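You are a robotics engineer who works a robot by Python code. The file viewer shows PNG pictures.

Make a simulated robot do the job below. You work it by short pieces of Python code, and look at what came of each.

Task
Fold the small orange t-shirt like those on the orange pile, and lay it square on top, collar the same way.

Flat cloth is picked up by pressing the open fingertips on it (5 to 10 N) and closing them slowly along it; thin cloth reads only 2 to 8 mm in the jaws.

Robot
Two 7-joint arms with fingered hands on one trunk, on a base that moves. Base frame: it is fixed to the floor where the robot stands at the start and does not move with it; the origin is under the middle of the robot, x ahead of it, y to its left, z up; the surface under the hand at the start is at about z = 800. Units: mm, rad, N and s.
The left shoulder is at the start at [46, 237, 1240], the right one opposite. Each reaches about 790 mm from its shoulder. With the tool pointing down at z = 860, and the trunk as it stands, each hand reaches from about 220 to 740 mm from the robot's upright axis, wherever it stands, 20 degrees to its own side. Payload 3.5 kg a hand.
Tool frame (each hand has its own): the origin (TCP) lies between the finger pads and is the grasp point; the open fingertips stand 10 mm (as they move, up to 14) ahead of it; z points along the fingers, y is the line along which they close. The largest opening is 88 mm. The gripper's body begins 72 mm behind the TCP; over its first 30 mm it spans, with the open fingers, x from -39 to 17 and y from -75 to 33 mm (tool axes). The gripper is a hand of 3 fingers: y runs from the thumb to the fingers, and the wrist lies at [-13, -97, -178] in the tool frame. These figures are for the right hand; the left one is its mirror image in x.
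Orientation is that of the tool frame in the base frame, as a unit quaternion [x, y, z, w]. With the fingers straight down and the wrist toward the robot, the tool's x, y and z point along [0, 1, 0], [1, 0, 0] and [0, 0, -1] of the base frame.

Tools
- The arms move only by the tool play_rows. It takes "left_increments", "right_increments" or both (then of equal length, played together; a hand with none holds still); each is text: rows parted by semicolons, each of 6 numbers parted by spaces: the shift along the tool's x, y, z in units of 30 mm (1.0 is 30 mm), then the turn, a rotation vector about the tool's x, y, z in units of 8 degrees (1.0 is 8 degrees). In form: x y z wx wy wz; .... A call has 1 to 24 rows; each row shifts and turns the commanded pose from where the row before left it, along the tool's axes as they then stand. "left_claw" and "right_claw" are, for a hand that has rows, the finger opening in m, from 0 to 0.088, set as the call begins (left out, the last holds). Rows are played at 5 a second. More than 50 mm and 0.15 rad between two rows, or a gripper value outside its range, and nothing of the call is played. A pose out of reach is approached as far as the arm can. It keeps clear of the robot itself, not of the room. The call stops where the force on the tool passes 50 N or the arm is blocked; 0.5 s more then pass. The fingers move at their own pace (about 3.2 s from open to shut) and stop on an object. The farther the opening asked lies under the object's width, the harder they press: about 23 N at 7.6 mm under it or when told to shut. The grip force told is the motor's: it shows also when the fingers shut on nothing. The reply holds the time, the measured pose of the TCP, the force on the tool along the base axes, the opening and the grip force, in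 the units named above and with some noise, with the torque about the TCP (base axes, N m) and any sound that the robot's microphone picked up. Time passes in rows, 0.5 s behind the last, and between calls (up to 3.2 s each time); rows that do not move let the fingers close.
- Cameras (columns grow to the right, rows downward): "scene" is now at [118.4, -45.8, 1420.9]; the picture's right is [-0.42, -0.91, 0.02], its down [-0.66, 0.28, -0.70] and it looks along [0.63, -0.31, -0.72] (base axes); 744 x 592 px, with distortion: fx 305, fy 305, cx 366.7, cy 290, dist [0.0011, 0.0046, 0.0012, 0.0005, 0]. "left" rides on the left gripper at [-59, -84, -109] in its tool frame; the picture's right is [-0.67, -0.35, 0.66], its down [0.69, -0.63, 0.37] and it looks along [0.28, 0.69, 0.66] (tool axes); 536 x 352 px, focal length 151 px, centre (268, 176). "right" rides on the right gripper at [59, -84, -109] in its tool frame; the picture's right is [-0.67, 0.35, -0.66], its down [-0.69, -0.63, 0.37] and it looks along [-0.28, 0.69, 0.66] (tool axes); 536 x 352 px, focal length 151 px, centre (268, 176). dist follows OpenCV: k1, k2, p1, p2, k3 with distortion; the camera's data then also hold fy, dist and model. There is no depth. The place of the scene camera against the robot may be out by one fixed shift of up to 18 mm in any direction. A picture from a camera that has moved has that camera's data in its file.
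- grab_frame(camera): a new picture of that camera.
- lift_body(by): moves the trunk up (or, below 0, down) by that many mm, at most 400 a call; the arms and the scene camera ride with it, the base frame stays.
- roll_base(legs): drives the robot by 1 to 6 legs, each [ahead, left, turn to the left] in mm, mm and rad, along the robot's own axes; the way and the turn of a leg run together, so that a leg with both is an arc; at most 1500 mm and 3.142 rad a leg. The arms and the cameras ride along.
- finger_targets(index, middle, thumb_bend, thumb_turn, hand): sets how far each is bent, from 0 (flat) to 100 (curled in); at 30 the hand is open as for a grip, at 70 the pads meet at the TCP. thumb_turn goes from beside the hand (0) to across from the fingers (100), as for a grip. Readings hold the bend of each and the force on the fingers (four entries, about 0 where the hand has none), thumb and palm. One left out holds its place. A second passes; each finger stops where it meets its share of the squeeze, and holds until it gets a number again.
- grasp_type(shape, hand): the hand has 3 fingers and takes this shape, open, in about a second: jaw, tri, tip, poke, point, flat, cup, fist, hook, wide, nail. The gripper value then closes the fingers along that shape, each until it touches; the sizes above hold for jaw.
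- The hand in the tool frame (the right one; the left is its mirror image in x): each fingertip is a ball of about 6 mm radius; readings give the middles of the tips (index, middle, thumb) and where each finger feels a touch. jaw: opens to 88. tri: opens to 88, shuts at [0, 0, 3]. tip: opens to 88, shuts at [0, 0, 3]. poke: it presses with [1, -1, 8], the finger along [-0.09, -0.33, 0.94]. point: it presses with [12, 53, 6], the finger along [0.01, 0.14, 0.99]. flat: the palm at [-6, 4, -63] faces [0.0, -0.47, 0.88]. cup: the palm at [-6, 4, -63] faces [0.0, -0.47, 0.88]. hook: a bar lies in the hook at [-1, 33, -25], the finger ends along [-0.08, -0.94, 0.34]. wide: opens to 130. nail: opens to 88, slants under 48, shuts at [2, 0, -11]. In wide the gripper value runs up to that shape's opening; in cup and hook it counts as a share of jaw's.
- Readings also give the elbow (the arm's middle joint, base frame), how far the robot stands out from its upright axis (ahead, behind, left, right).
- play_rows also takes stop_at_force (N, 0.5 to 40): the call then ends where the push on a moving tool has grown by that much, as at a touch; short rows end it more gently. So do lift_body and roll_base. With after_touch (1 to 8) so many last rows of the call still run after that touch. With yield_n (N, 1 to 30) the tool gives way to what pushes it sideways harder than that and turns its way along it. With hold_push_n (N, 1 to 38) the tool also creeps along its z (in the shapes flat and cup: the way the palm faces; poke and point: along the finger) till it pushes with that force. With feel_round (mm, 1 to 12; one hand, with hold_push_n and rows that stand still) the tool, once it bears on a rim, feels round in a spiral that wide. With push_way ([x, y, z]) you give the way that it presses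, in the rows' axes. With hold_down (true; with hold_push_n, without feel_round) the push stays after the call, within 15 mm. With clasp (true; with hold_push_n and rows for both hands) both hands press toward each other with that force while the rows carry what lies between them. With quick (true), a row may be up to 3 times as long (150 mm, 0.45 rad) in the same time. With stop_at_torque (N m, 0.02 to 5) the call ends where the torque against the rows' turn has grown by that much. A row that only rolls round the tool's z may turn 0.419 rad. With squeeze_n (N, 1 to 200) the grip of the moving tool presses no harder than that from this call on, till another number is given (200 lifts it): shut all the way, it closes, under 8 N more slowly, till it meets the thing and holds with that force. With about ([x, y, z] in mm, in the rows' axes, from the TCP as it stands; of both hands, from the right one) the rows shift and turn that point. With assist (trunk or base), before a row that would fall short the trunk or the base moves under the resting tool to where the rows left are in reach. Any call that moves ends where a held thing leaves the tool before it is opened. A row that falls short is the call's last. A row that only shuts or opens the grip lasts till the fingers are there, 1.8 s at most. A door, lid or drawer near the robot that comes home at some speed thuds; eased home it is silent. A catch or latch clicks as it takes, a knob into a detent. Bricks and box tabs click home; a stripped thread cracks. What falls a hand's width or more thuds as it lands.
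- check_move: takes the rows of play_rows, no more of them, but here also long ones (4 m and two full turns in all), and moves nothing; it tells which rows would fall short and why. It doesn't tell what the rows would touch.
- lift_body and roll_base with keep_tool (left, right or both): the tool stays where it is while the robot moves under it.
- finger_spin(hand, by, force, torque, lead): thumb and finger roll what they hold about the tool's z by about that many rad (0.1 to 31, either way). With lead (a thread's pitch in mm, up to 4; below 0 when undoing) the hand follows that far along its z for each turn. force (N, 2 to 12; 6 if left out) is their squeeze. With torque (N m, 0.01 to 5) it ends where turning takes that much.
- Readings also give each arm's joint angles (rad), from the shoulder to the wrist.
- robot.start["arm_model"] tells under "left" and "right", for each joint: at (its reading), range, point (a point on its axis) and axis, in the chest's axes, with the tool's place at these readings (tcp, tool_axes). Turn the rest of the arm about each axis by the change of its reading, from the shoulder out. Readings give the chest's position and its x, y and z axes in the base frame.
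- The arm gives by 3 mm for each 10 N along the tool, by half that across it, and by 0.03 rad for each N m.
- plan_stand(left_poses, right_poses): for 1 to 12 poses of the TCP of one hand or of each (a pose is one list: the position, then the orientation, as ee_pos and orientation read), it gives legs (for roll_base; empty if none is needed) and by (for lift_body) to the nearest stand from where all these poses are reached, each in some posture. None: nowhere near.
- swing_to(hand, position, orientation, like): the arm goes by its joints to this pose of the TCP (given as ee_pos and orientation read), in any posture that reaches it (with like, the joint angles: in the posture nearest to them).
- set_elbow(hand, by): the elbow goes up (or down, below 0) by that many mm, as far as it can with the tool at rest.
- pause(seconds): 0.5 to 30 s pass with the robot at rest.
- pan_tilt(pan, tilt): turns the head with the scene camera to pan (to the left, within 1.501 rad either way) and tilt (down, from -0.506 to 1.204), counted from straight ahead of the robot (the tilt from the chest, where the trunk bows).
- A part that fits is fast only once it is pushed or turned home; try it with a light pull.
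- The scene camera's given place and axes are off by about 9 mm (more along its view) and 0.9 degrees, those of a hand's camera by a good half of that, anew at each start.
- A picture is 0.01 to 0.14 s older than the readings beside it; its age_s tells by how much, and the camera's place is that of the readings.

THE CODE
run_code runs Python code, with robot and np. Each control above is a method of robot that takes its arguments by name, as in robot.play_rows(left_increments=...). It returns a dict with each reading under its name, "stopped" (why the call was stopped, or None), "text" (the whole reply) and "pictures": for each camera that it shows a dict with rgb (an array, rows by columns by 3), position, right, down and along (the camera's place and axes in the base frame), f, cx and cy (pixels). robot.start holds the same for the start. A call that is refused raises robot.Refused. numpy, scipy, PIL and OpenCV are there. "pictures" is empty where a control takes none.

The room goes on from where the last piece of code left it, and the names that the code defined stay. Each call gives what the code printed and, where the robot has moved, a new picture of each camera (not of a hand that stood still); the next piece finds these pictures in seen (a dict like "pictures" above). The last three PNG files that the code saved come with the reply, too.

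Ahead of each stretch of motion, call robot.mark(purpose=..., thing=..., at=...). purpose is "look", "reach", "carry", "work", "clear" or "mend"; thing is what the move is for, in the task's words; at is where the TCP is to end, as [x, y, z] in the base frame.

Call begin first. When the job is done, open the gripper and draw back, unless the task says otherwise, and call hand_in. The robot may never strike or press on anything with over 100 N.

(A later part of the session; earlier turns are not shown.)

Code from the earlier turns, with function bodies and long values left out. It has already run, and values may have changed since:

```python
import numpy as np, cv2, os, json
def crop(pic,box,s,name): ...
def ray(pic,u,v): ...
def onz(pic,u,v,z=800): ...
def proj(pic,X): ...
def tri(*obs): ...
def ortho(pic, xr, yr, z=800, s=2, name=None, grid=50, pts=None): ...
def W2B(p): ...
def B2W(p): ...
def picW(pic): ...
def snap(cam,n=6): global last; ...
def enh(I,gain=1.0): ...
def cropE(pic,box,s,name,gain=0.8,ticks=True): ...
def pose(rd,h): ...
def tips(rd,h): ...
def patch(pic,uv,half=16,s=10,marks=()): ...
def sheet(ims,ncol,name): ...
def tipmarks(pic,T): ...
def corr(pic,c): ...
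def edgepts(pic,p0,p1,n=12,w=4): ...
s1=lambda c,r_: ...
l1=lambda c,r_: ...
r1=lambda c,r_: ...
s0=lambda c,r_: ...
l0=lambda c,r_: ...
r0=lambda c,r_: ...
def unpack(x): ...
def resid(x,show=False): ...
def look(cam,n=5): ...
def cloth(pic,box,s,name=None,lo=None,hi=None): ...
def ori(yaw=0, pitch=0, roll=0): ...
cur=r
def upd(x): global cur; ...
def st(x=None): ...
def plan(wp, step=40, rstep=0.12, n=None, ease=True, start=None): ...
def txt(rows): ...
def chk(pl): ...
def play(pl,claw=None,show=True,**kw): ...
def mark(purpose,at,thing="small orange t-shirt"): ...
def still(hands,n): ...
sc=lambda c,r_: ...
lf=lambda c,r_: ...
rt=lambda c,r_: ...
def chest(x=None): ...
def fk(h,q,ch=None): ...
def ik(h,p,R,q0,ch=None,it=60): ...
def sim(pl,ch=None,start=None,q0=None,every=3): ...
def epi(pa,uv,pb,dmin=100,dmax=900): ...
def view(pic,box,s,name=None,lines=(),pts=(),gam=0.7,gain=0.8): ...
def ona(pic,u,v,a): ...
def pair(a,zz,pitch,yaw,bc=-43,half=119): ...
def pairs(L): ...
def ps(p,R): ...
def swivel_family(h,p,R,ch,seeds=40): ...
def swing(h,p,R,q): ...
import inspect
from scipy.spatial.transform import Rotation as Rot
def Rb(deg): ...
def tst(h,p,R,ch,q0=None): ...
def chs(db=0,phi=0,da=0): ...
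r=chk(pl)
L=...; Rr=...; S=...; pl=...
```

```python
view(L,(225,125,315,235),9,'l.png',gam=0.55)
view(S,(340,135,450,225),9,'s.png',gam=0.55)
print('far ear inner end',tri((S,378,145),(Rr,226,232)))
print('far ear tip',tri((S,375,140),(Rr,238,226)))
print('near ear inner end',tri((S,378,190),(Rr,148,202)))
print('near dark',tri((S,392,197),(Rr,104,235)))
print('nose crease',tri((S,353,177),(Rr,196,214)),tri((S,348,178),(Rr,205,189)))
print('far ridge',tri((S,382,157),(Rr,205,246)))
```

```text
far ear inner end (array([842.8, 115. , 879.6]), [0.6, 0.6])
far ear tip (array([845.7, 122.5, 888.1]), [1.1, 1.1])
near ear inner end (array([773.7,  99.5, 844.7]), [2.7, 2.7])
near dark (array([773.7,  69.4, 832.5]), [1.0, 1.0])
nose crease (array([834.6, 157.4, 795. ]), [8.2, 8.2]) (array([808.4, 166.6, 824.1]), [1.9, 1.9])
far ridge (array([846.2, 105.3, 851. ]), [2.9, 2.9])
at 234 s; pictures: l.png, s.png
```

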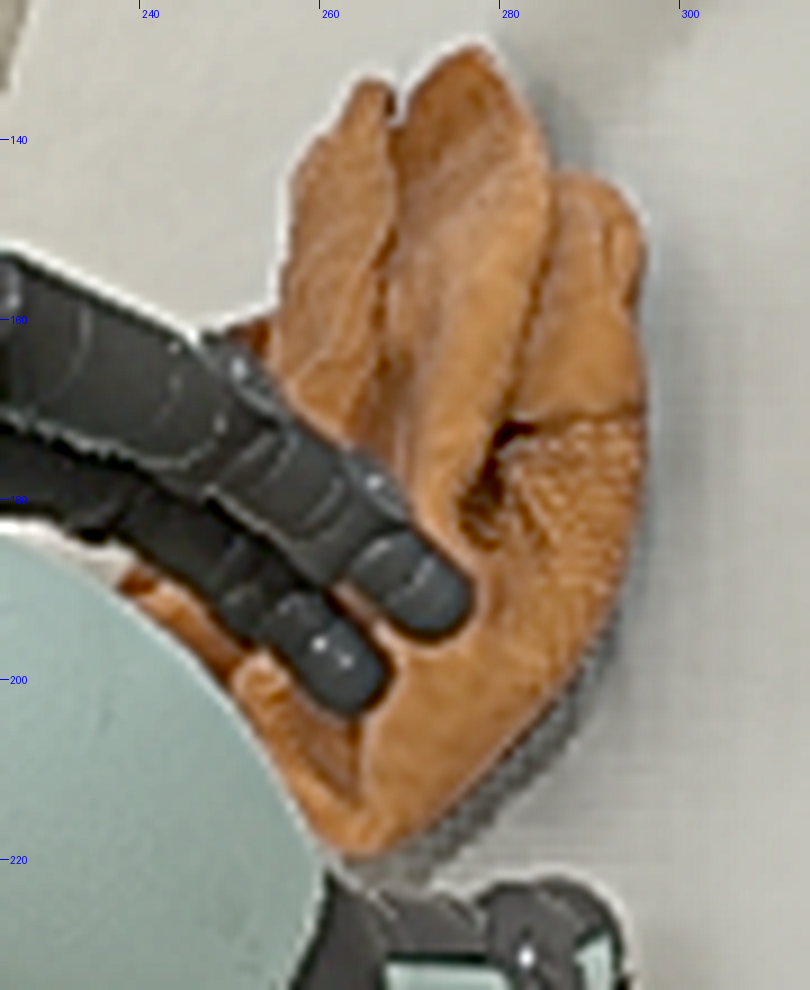

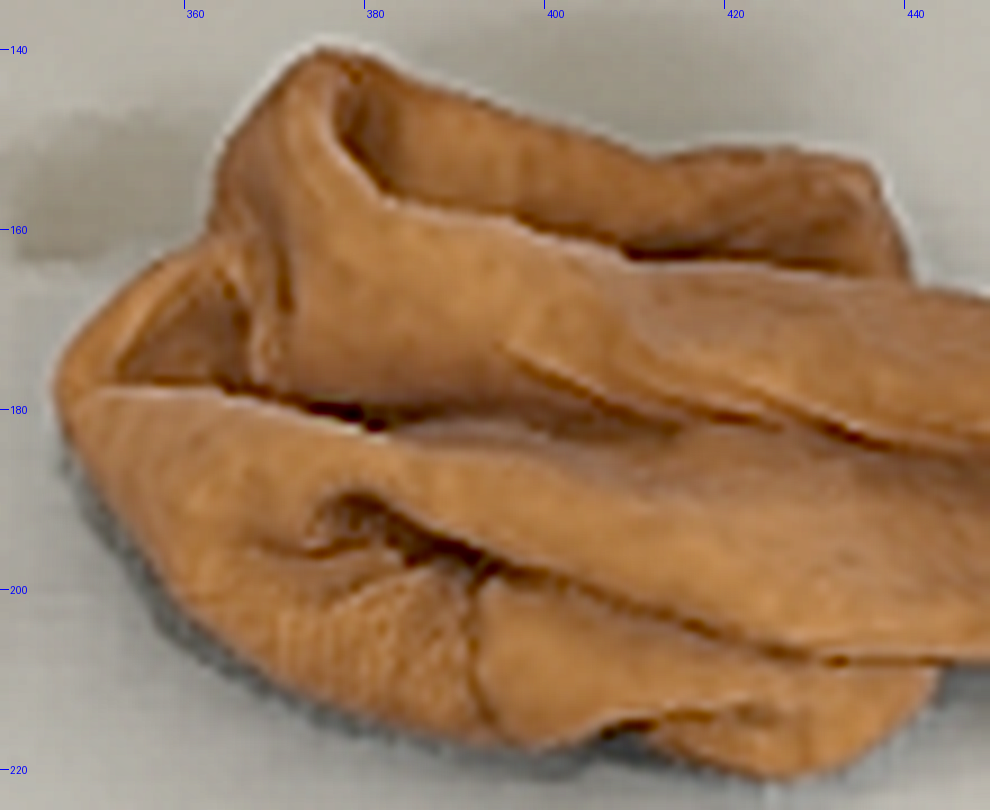

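```python
def Rl(deg): return Rot.from_rotvec([0,-np.radians(deg),0]).as_matrix()   # wrist leans toward the robot
def Ra(deg): return Rot.from_rotvec([np.radians(deg),0,0]).as_matrix()    # + : fingers point toward +b, wrist toward -b
print((Rl(20)@ori(0))[:,2].round(2),(Ra(20)@ori(0))[:,2].round(2))
c1,Rc1=chest(); ax1=np.array([*B2W(np.array([cur['robot x, y, heading'][0],cur['robot x, y, heading'][1],0]))])
print(ax1, np.degrees(cur['robot x, y, heading'][2])+10.2)
def chs2(a0,b0,phi):
    Rz=Rot.from_rotvec([0,0,np.radians(phi-(np.degrees(cur['robot x, y, heading'][2])+10.2))]).as_matrix()
    return (np.array([a0,b0,0])+Rz@(c1-ax1),Rz@Rc1)
for phi,a0 in ((5,224),(15,220),(22,212)):
  for b0 in (-340,-400,-460):
    ch=chs2(a0,b0,phi); out=[]
    for b,z,ta in ((-315,1020,15),(-440,950,15),(-528,850,10)):
        rl=tst('left',(783,b,z),Ra(ta-15)@Rl(22)@ori(-90),ch); rr=tst('right',(923,b,z),Ra(ta)@Rl(24)@ori(95),ch)
        out.append(((round(float(rl[0][3]),2),int(rl[1])),(round(float(rr[0][3]),2),int(rr[1]))))
    print(phi,b0,out)
```

```text
[ 0.34  0.   -0.94] [ 0.    0.34 -0.94]
[217.62929062 -45.68316829   0.        ] 14.840958140559668
5 -340 [((1.58, 0), (0.93, 0)), ((1.33, 0), (1.03, 0)), ((0.94, 0), (0.87, 0))]
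5 -400 [((1.64, 0), (0.78, 0)), ((1.49, 0), (1.02, 0)), ((1.2, 0), (0.93, 0))]
5 -460 [((1.66, 0), (0.45, 0)), ((1.59, 0), (0.94, 0)), ((1.38, 0), (0.92, 0))]
15 -340 [((1.31, 0), (1.22, 0)), ((1.0, 0), (1.26, 0)), ((0.27, 1), (1.11, 0))]
15 -400 [((1.38, 0), (1.12, 0)), ((1.2, 0), (1.27, 0)), ((0.83, 0), (1.17, 0))]
15 -460 [((1.41, 0), (0.96, 0)), ((1.32, 0), (1.23, 0)), ((1.07, 0), (1.19, 0))]
22 -340 [((1.04, 0), (1.33, 0)), ((0.61, 0), (1.35, 0)), ((0.41, 30), (1.18, 0))]
22 -400 [((1.12, 0), (1.26, 0)), ((0.9, 0), (1.37, 0)), ((0.31, 4), (1.26, 0))]
22 -460 [((1.16, 0), (1.13, 0)), ((1.06, 0), (1.34, 0)), ((0.71, 0), (1.29, 0))]
at 234 s; pictures: none, as the robot has not moved
```

```python
mark('mend',(783,116,832))
pl=plan({'left':[((715,160,950),ori(-43)),((765,130,915),ori(-33)),((783,116,874),ori(-28))],
         'right':[((838,60,950),ori(88,6,-10)),((840,0,955),ori(82,6,-10)),((840,-20,955),ori(78,6,-10))]},step=18)
r=chk(pl)
if 'every row is in reach' in r['text']:
    play(pl,claw={'left':34})
    S=look('scene',6); L=look('left',6); Rr=look('right',6)
    view(L,(220,100,420,300),5,'l.png',gam=0.55)
    view(Rr,(110,80,290,260),5,'r.png',gam=0.55)
    view(S,(320,100,490,240),6,'s.png',gam=0.55)
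    print(np.round(tips(cur,'left'),0))
```

```text
12 rows: every row is in reach
left fingertips at the last pose, as now bent (base frame): [[805.0, -42.0, 871.0], [814.0, -31.0, 871.0], [775.0, -11.0, 871.0]]
right fingertips at the last pose, as now bent (base frame): [[829.0, -142.0, 954.0], [842.0, -148.0, 956.0], [814.0, -192.0, 950.0]]
t 236.9 stopped None
  left [783.7 115.8 874.4] y [ 0.88 -0.47  0.  ] z [ 0. -0. -1.] F [-0.2  0.2 -0.6] open 33.7 grip 0.0 ff [0.0, 0.1, 0.0, 0.0, 0.0, 0.0] q [1.52, 0.73, -1.31, 1.54, 1.45, -1.01, 0.78] elb [ 493.  369. 1090.]
  right [840.4 -20.5 955.2] y [0.2  0.97 0.1 ] z [ 0.19  0.06 -0.98] F [0.7 0.4 1.8] open 40.5 grip 0.0 ff [0.0, 0.0, 0.1, 0.0, 0.1, 0.0] q [1.05, 0.64, -0.3, 1.59, 1.63, -1.69, 0.05] elb [ 625. -311.  979.]
   ["left joints allow a turn about the tool's z of: [1.396, -1.92]", "right joints allow a turn about the tool's z of: [2.618, -4.014]"]
[[802. 101. 871.]
 [808. 113. 871.]
 [763. 127. 871.]]
at 241 s; pictures: scene, right, left, l.png, r.png, s.png
```

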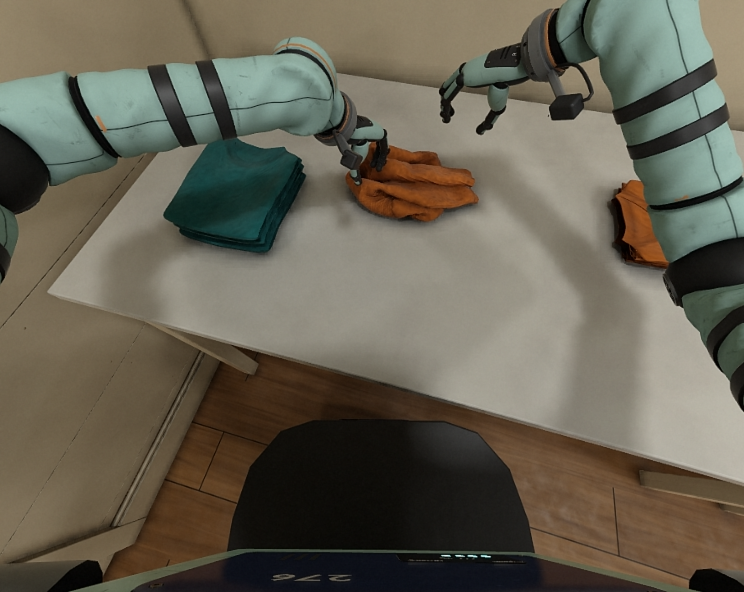

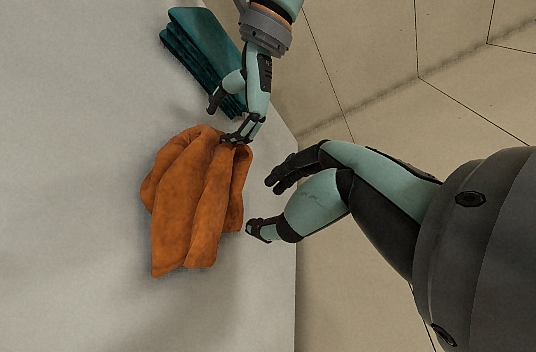

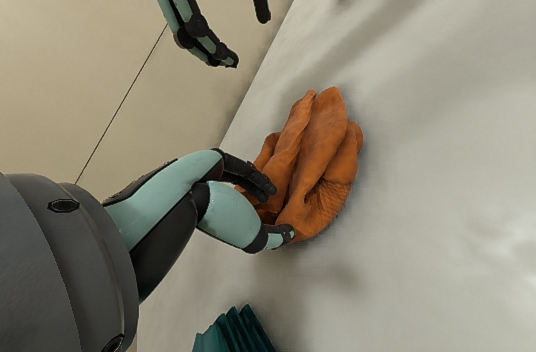

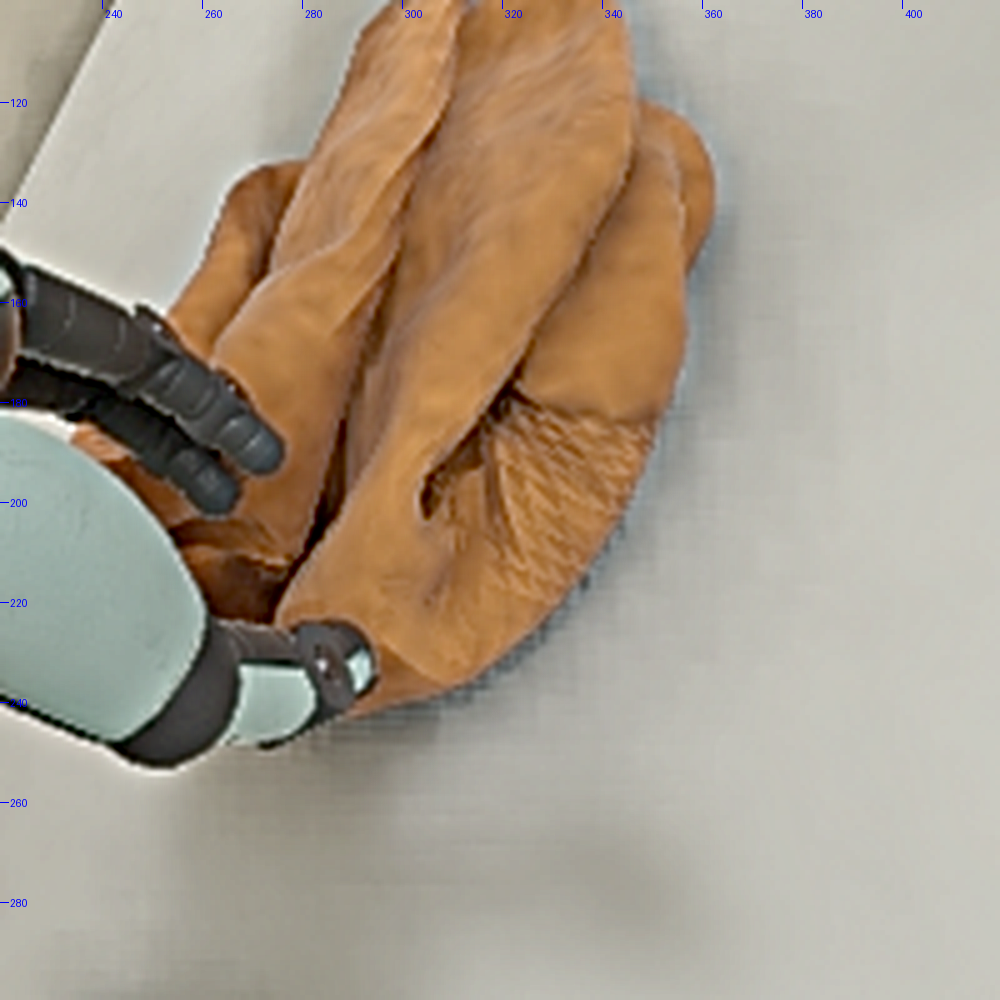

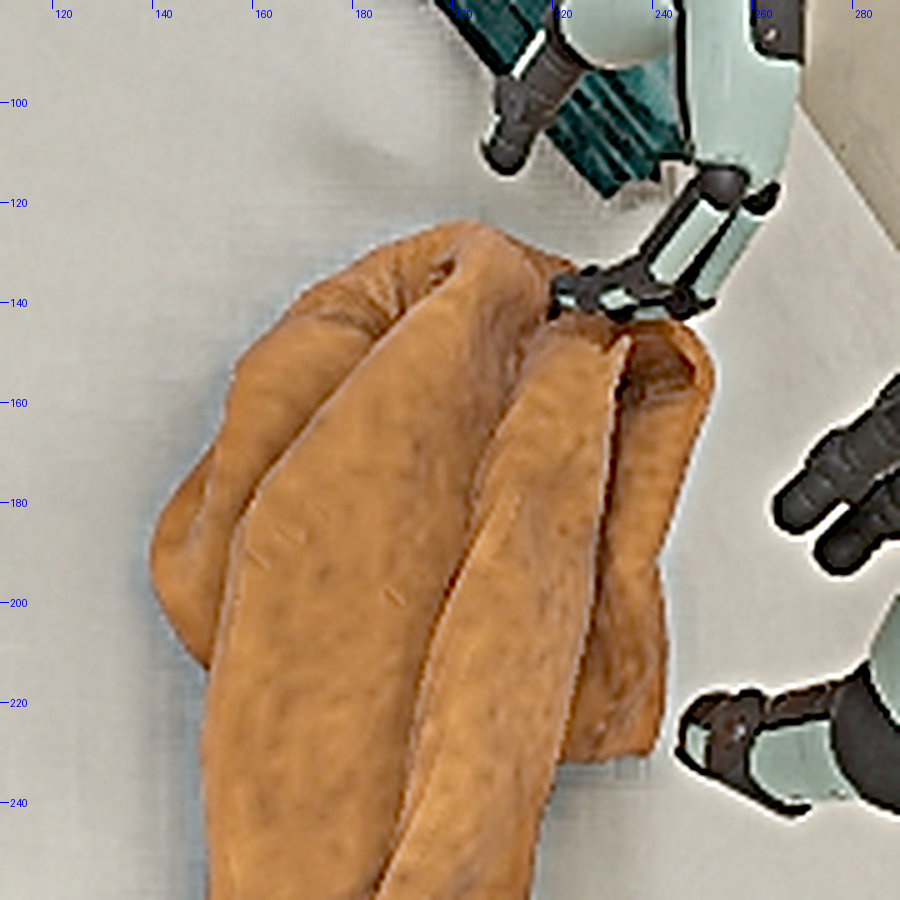

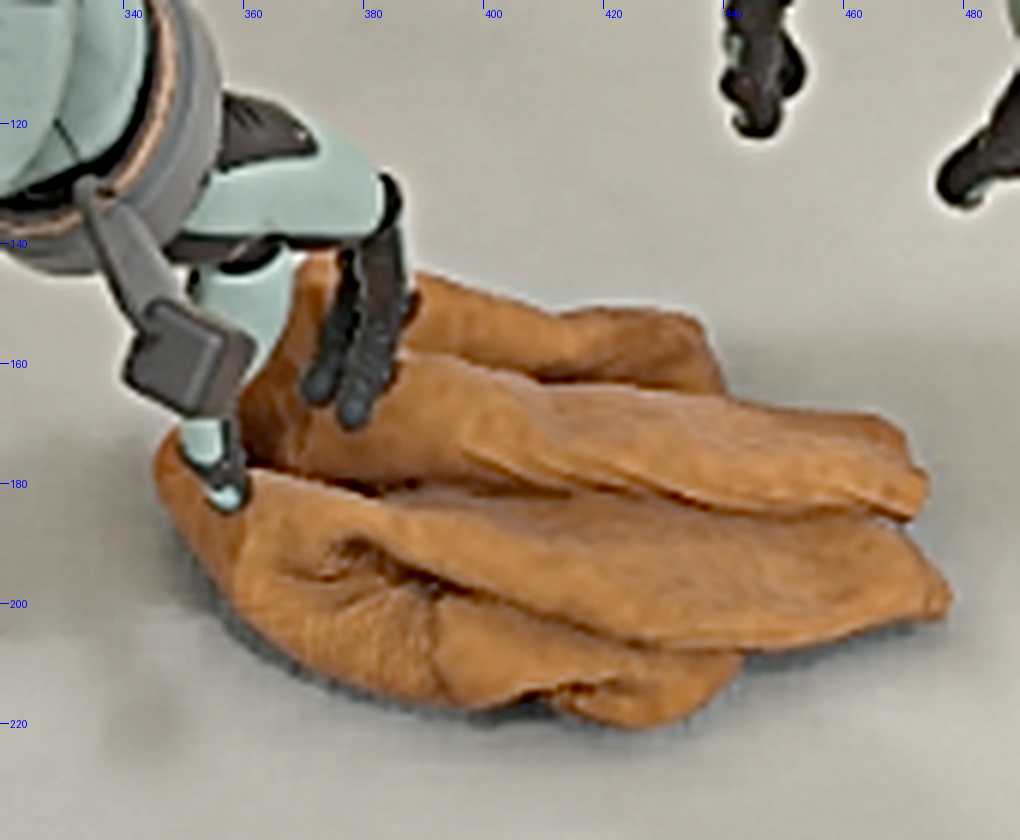

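```python
print('loop end',tri((L,304,201),(Rr,201,131),(S,376,190)))
print('dark',tri((L,321,178),(Rr,186,143),(S,392,197)))
print('loop L/R',tri((L,304,201),(Rr,201,131)))
print('far ear',tri((Rr,249,155),(S,378,145)))
# draw candidate fingertip places
def tipsW(h,p,R,op):
    sg=-1 if h=='left' else 1; y=op/2+6
    return [p+R@np.array(v) for v in ([5*sg,y,3],[-9*sg,y,3],[0,-y,3])]
cand=np.array([779,112,830.]); Rc_=ori(-30)
pts=tipsW('left',cand,Rc_,34)+[cand]
print(np.round(pts,0))
view(L,(260,150,370,260),8,'l.png',gam=0.55,pts=pts)
view(Rr,(160,100,260,200),8,'r.png',gam=0.55,pts=pts)
view(S,(340,155,420,225),10,'s.png',gam=0.55,pts=pts)
```

```text
loop end (array([773.1,  99.2, 848.4]), [2.1, 2.8, 3.7])
dark (array([770. ,  68.9, 840.6]), [2.1, 1.0, 2.7])
loop L/R (array([773.6,  98. , 851.8]), [1.0, 1.0])
far ear (array([860.3, 119. , 868.7]), [2.6, 2.6])
[[796.  96. 827.]
 [803. 108. 827.]
 [759. 124. 827.]
 [779. 112. 830.]]
at 241 s; pictures: l.png, r.png, s.png
```

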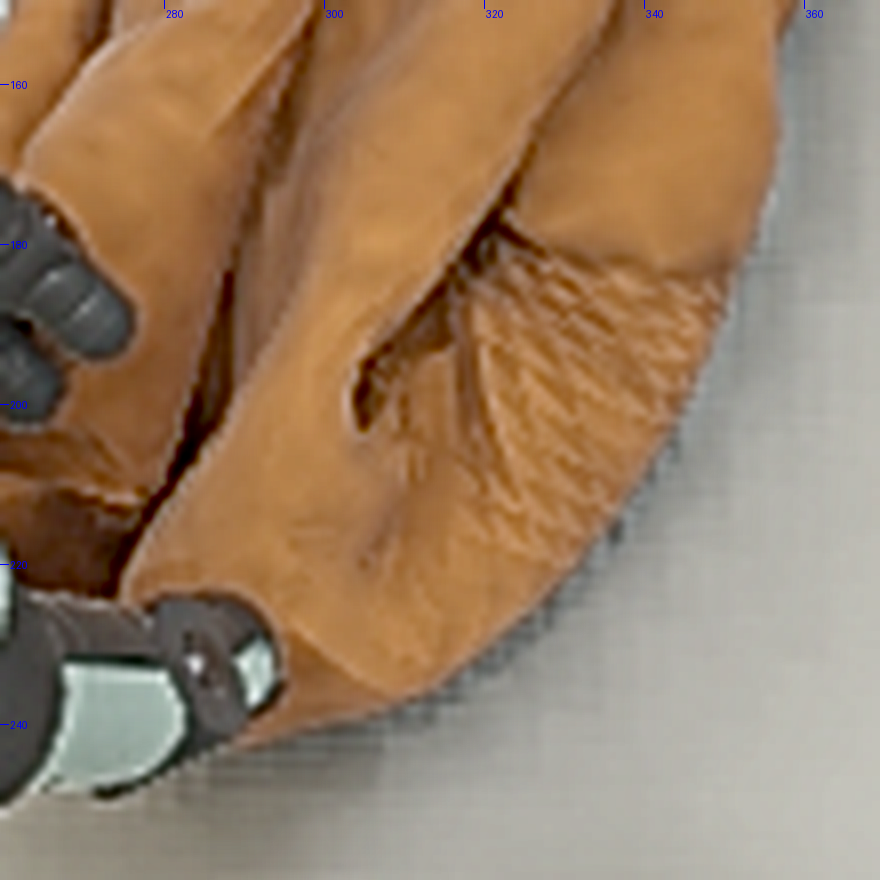

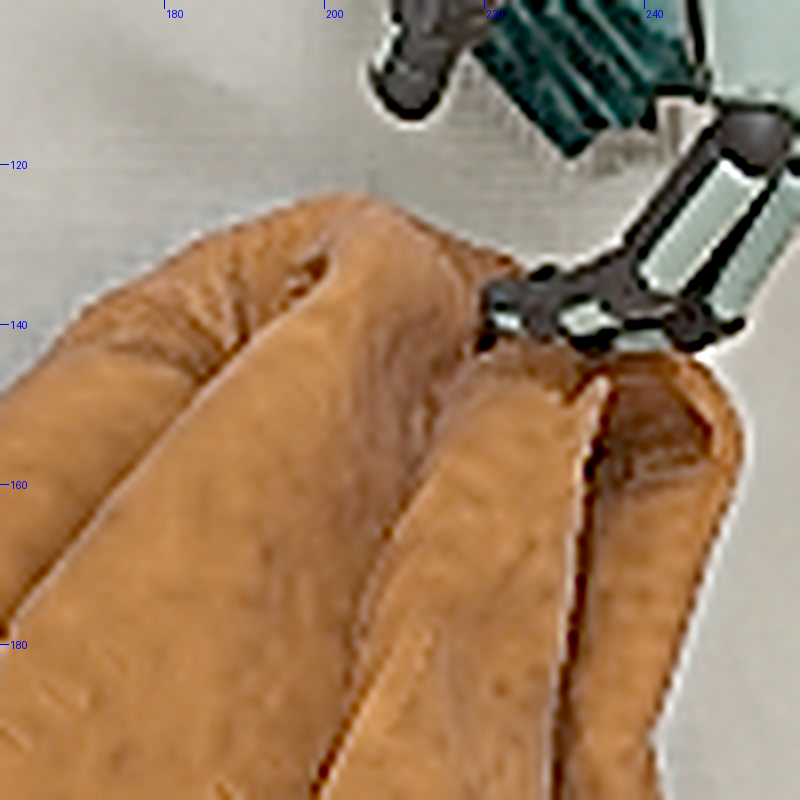

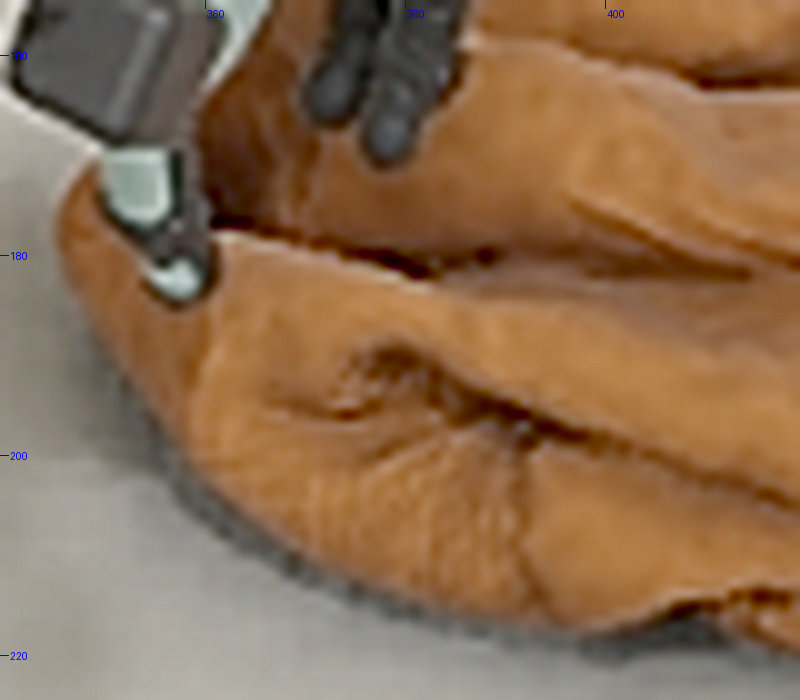

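```python
pl=plan({'left':[((782,115,850),ori(-29)),((781,114,830),ori(-30))]},step=8)
play(pl,show=False)
L=look('left',3); Rr=look('right',3)
view(L,(230,140,370,280),5,'l0.png',gam=0.55)
play(still(['left'],8),claw={'left':0},squeeze_n=16)
S=look('scene',4); L=look('left',4); Rr=look('right',4)
view(L,(230,140,370,280),7,'l.png',gam=0.55)
view(Rr,(140,90,270,220),7,'r.png',gam=0.55)
print(np.round(tips(cur,'left'),0))
```

```text
t 249.7 stopped None
  left [781.5 113.7 829.7] y [ 0.87 -0.5  -0.  ] z [-0. -0. -1.] F [-1.3 -1.8 -0.9] open 0.0 grip 15.7 ff [0.0, 0.0, 0.0, 0.0, 0.0, 0.0] q [1.44, 0.69, -1.32, 1.49, 1.39, -0.94, 0.69] elb [ 492.  364. 1062.]
  right [840.4 -20.4 955.2] y [0.2  0.97 0.1 ] z [ 0.19  0.06 -0.98] F [0.8 0.6 1.9] open 40.5 grip 0.1 ff [0.0, 0.0, 0.0, 0.0, 0.1, 0.1] q [1.05, 0.64, -0.3, 1.59, 1.63, -1.69, 0.05] elb [ 625. -311.  979.]
   ["left joints allow a turn about the tool's z of: [1.222, -1.92]"]
[[780. 107. 826.]
 [788. 122. 825.]
 [775. 118. 826.]]
at 252 s; pictures: scene, left, l0.png, l.png, r.png
```

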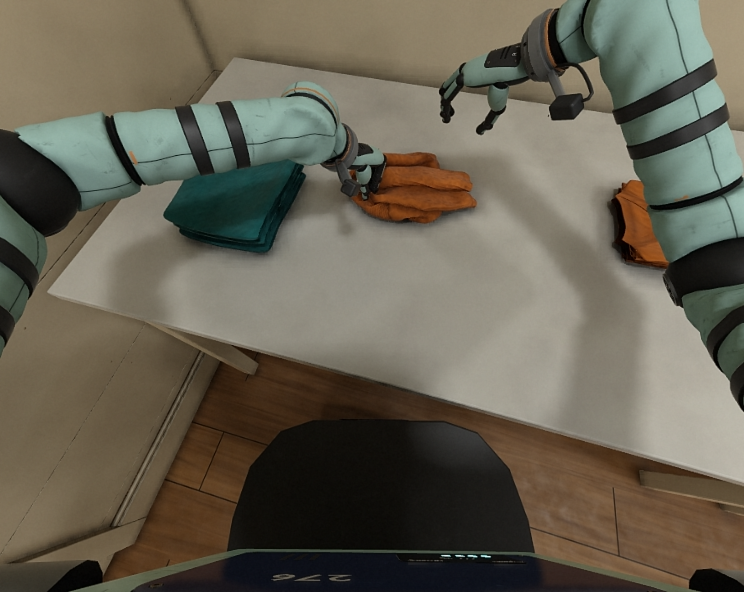

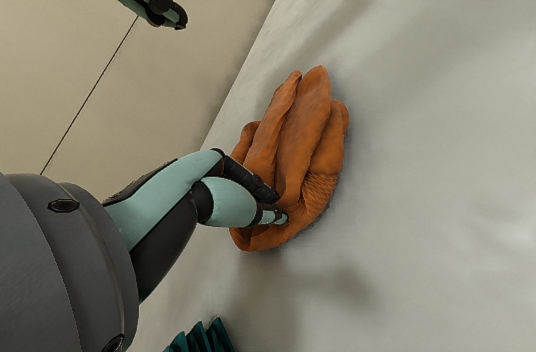

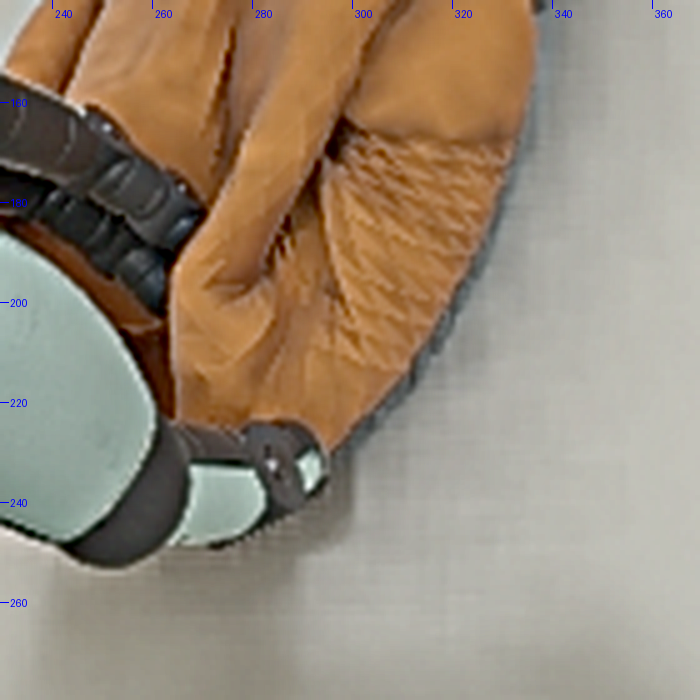

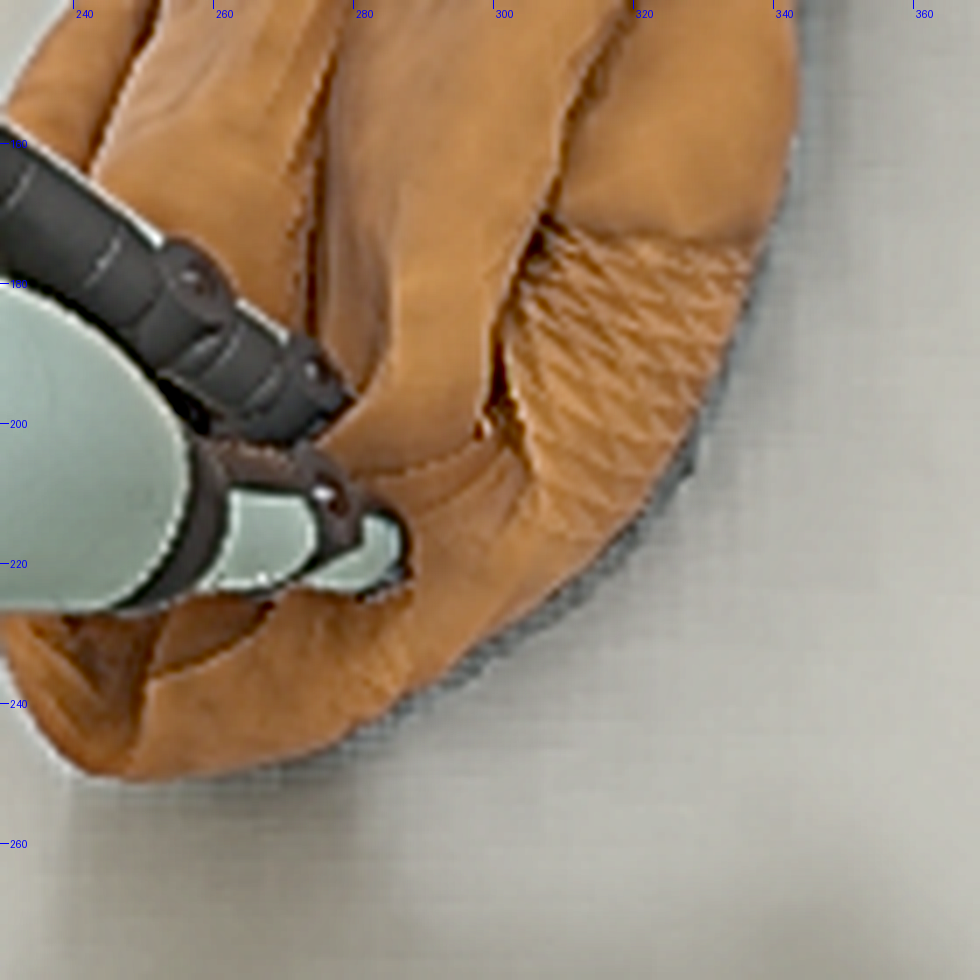

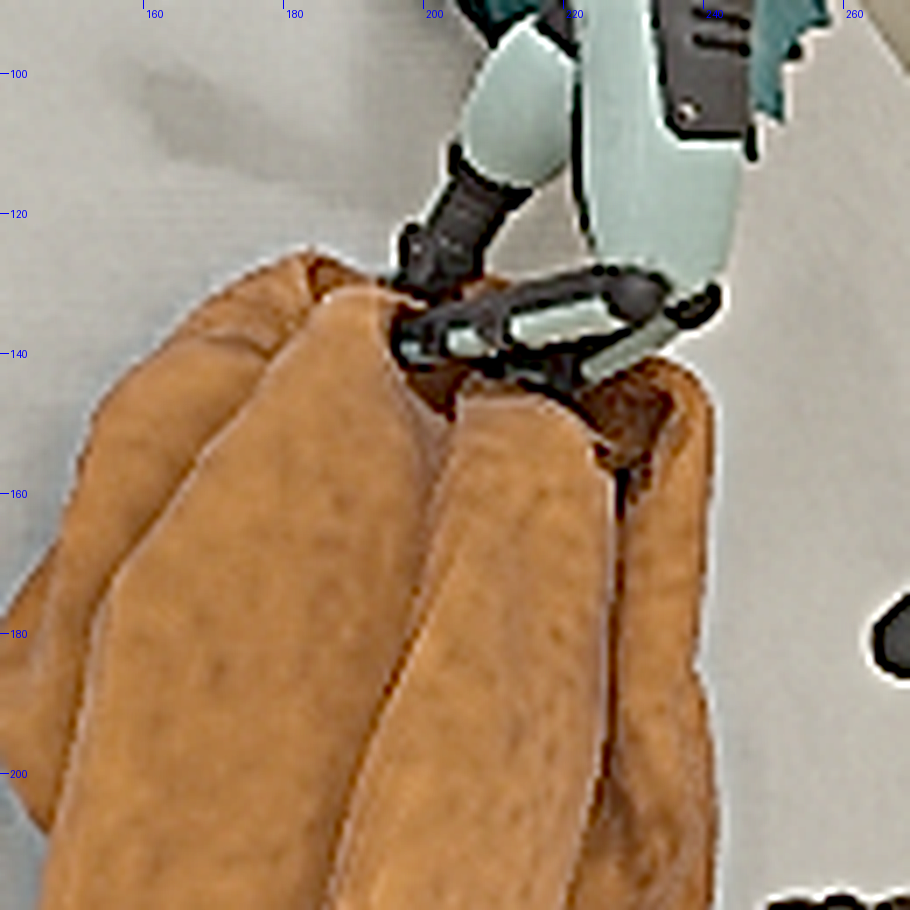

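```python
pl=plan({'left':[((765,120,845),Rl(4)@ori(-42)),((735,138,850),Rl(10)@ori(-64)),((700,150,845),Rl(15)@ori(-85))]},step=9,rstep=0.09)
r=chk(pl)
if 'every row is in reach' in r['text']:
    play(pl)
    S=look('scene',6); L=look('left',6); Rr=look('right',6)
    view(L,(150,60,400,310),4,'l.png',gam=0.55)
    view(Rr,(100,60,290,280),4.5,'r.png',gam=0.55)
    view(S,(300,110,490,260),5,'s.png',gam=0.55)
```

```text
13 rows: every row is in reach
left fingertips at the last pose, as now bent (base frame): [[710.0, 21.0, 840.0], [726.0, 22.0, 843.0], [716.0, 31.0, 841.0]]
t 259.1 stopped None
  left [698.9 149.8 845.6] y [ 0.08 -1.    0.02] z [ 0.26  0.   -0.97] F [-0.2 -1.1  0.5] open 0.0 grip 16.4 ff [0.0, 0.0, 0.0, 0.0, 0.0, 0.1] q [1.28, 0.94, -1.18, 1.73, 1.94, -0.96, -0.67] elb [ 434.  429. 1058.]
  right [840.3 -20.  955.3] y [0.2  0.97 0.1 ] z [ 0.19  0.06 -0.98] F [0.3 0.2 1.1] open 40.5 grip 0.1 ff [0.0, 0.0, 0.0, 0.0, 0.0, 0.0] q [1.05, 0.63, -0.3, 1.59, 1.63, -1.69, 0.05] elb [ 625. -311.  980.]
   ["left joints allow a turn about the tool's z of: [3.665, -2.967]"]
at 263 s; pictures: scene, left, l.png, r.png, s.png
```

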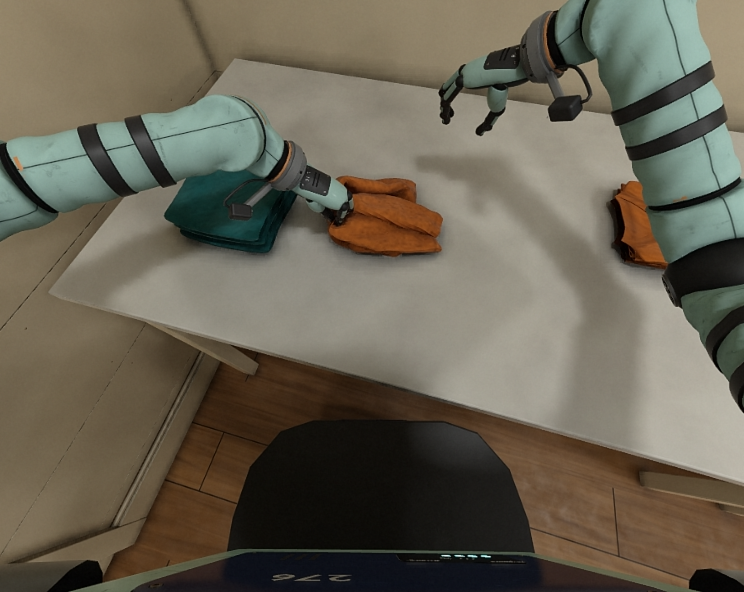

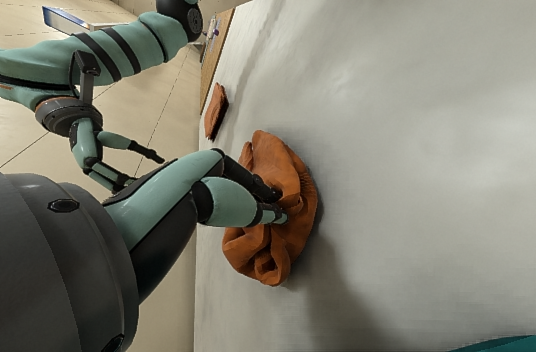

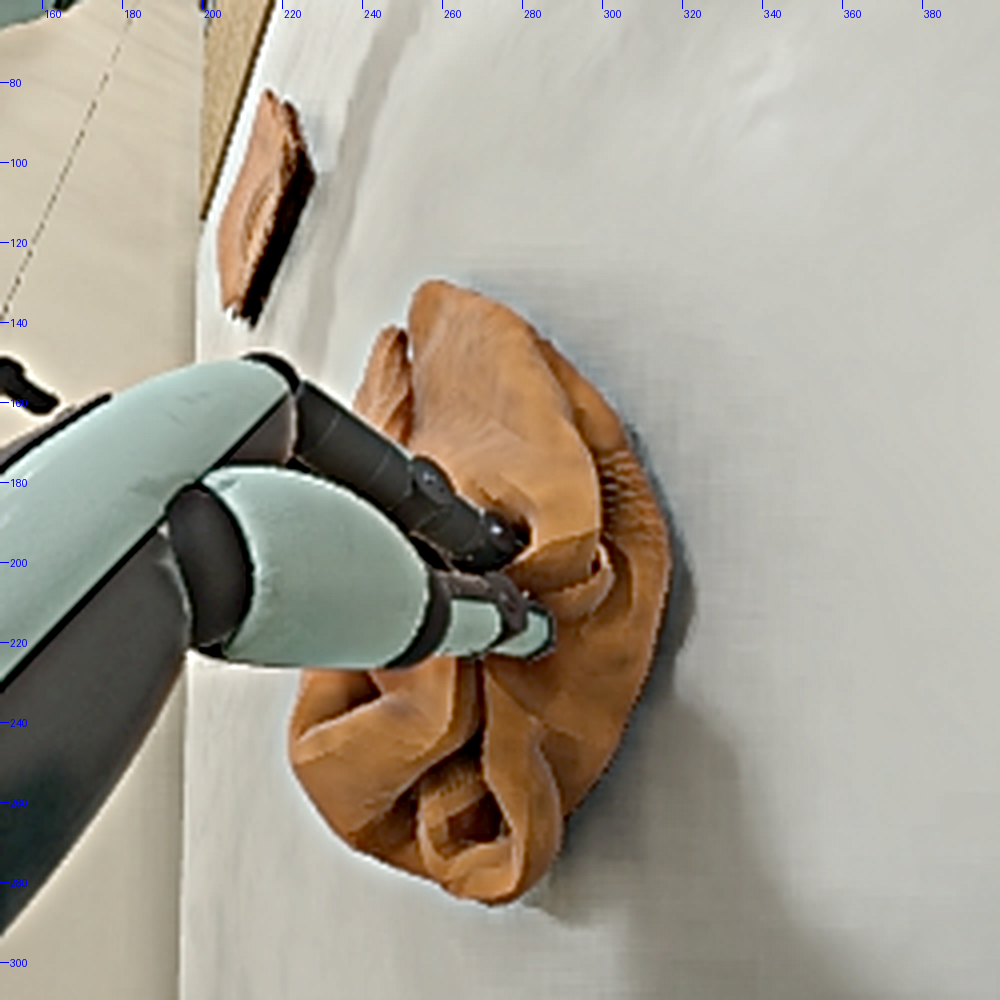

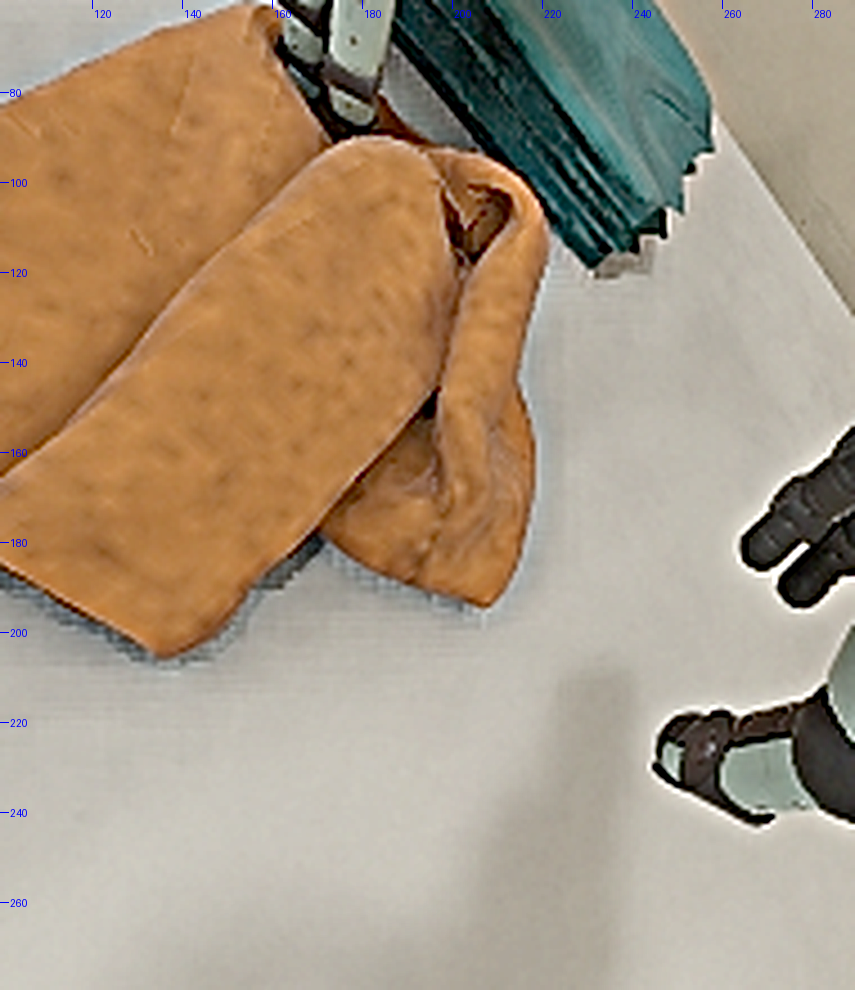

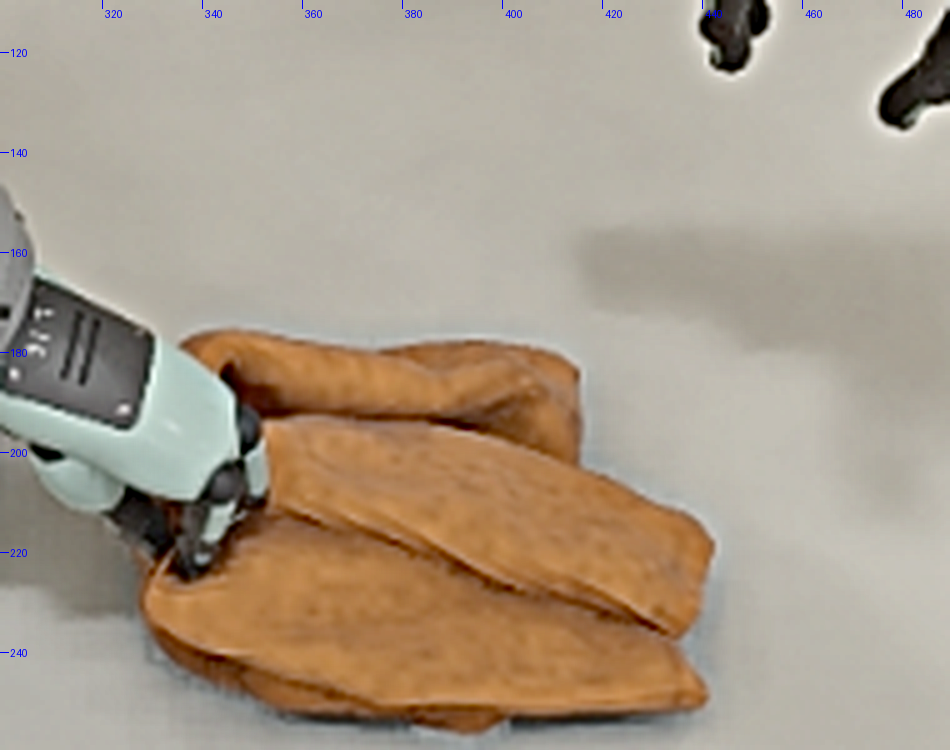

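```python
print('loop end',tri((Rr,209,102),(S,344,183)))
print('ear top',tri((Rr,218,103),(S,342,177),(L,222,245)))
print('ear top2',tri((Rr,218,103),(S,342,177)))
print('loop L',tri((Rr,209,102),(L,225,241)))
print('loop low',tri((Rr,203,118),(S,354,191)))
print('far shoulder',tri((Rr,208,194),(S,415,184)))
print('hem a',tri((Rr,136,205),(S,442,219)))
print('nose L',onz(L,272,284,815))
def P(pic,p): return tuple(np.round(proj(pic,np.array(p,float))[:2],1))
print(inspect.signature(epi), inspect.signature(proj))
view(L,(205,200,305,300),9,'l.png',gam=0.55)
view(Rr,(150,60,240,150),10,'r.png',gam=0.55)
ortho(S,(620,920),(-60,260),815,3,'o.png',50)
```

```text
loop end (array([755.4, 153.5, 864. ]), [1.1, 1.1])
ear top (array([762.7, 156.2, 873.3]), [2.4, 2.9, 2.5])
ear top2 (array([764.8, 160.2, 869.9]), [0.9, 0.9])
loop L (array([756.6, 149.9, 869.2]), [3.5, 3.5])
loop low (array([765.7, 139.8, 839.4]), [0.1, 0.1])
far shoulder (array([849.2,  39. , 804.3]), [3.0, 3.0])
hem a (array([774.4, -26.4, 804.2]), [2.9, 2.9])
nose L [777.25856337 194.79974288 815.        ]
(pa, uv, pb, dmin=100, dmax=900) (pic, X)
at 263 s; pictures: l.png, r.png, o.png
```

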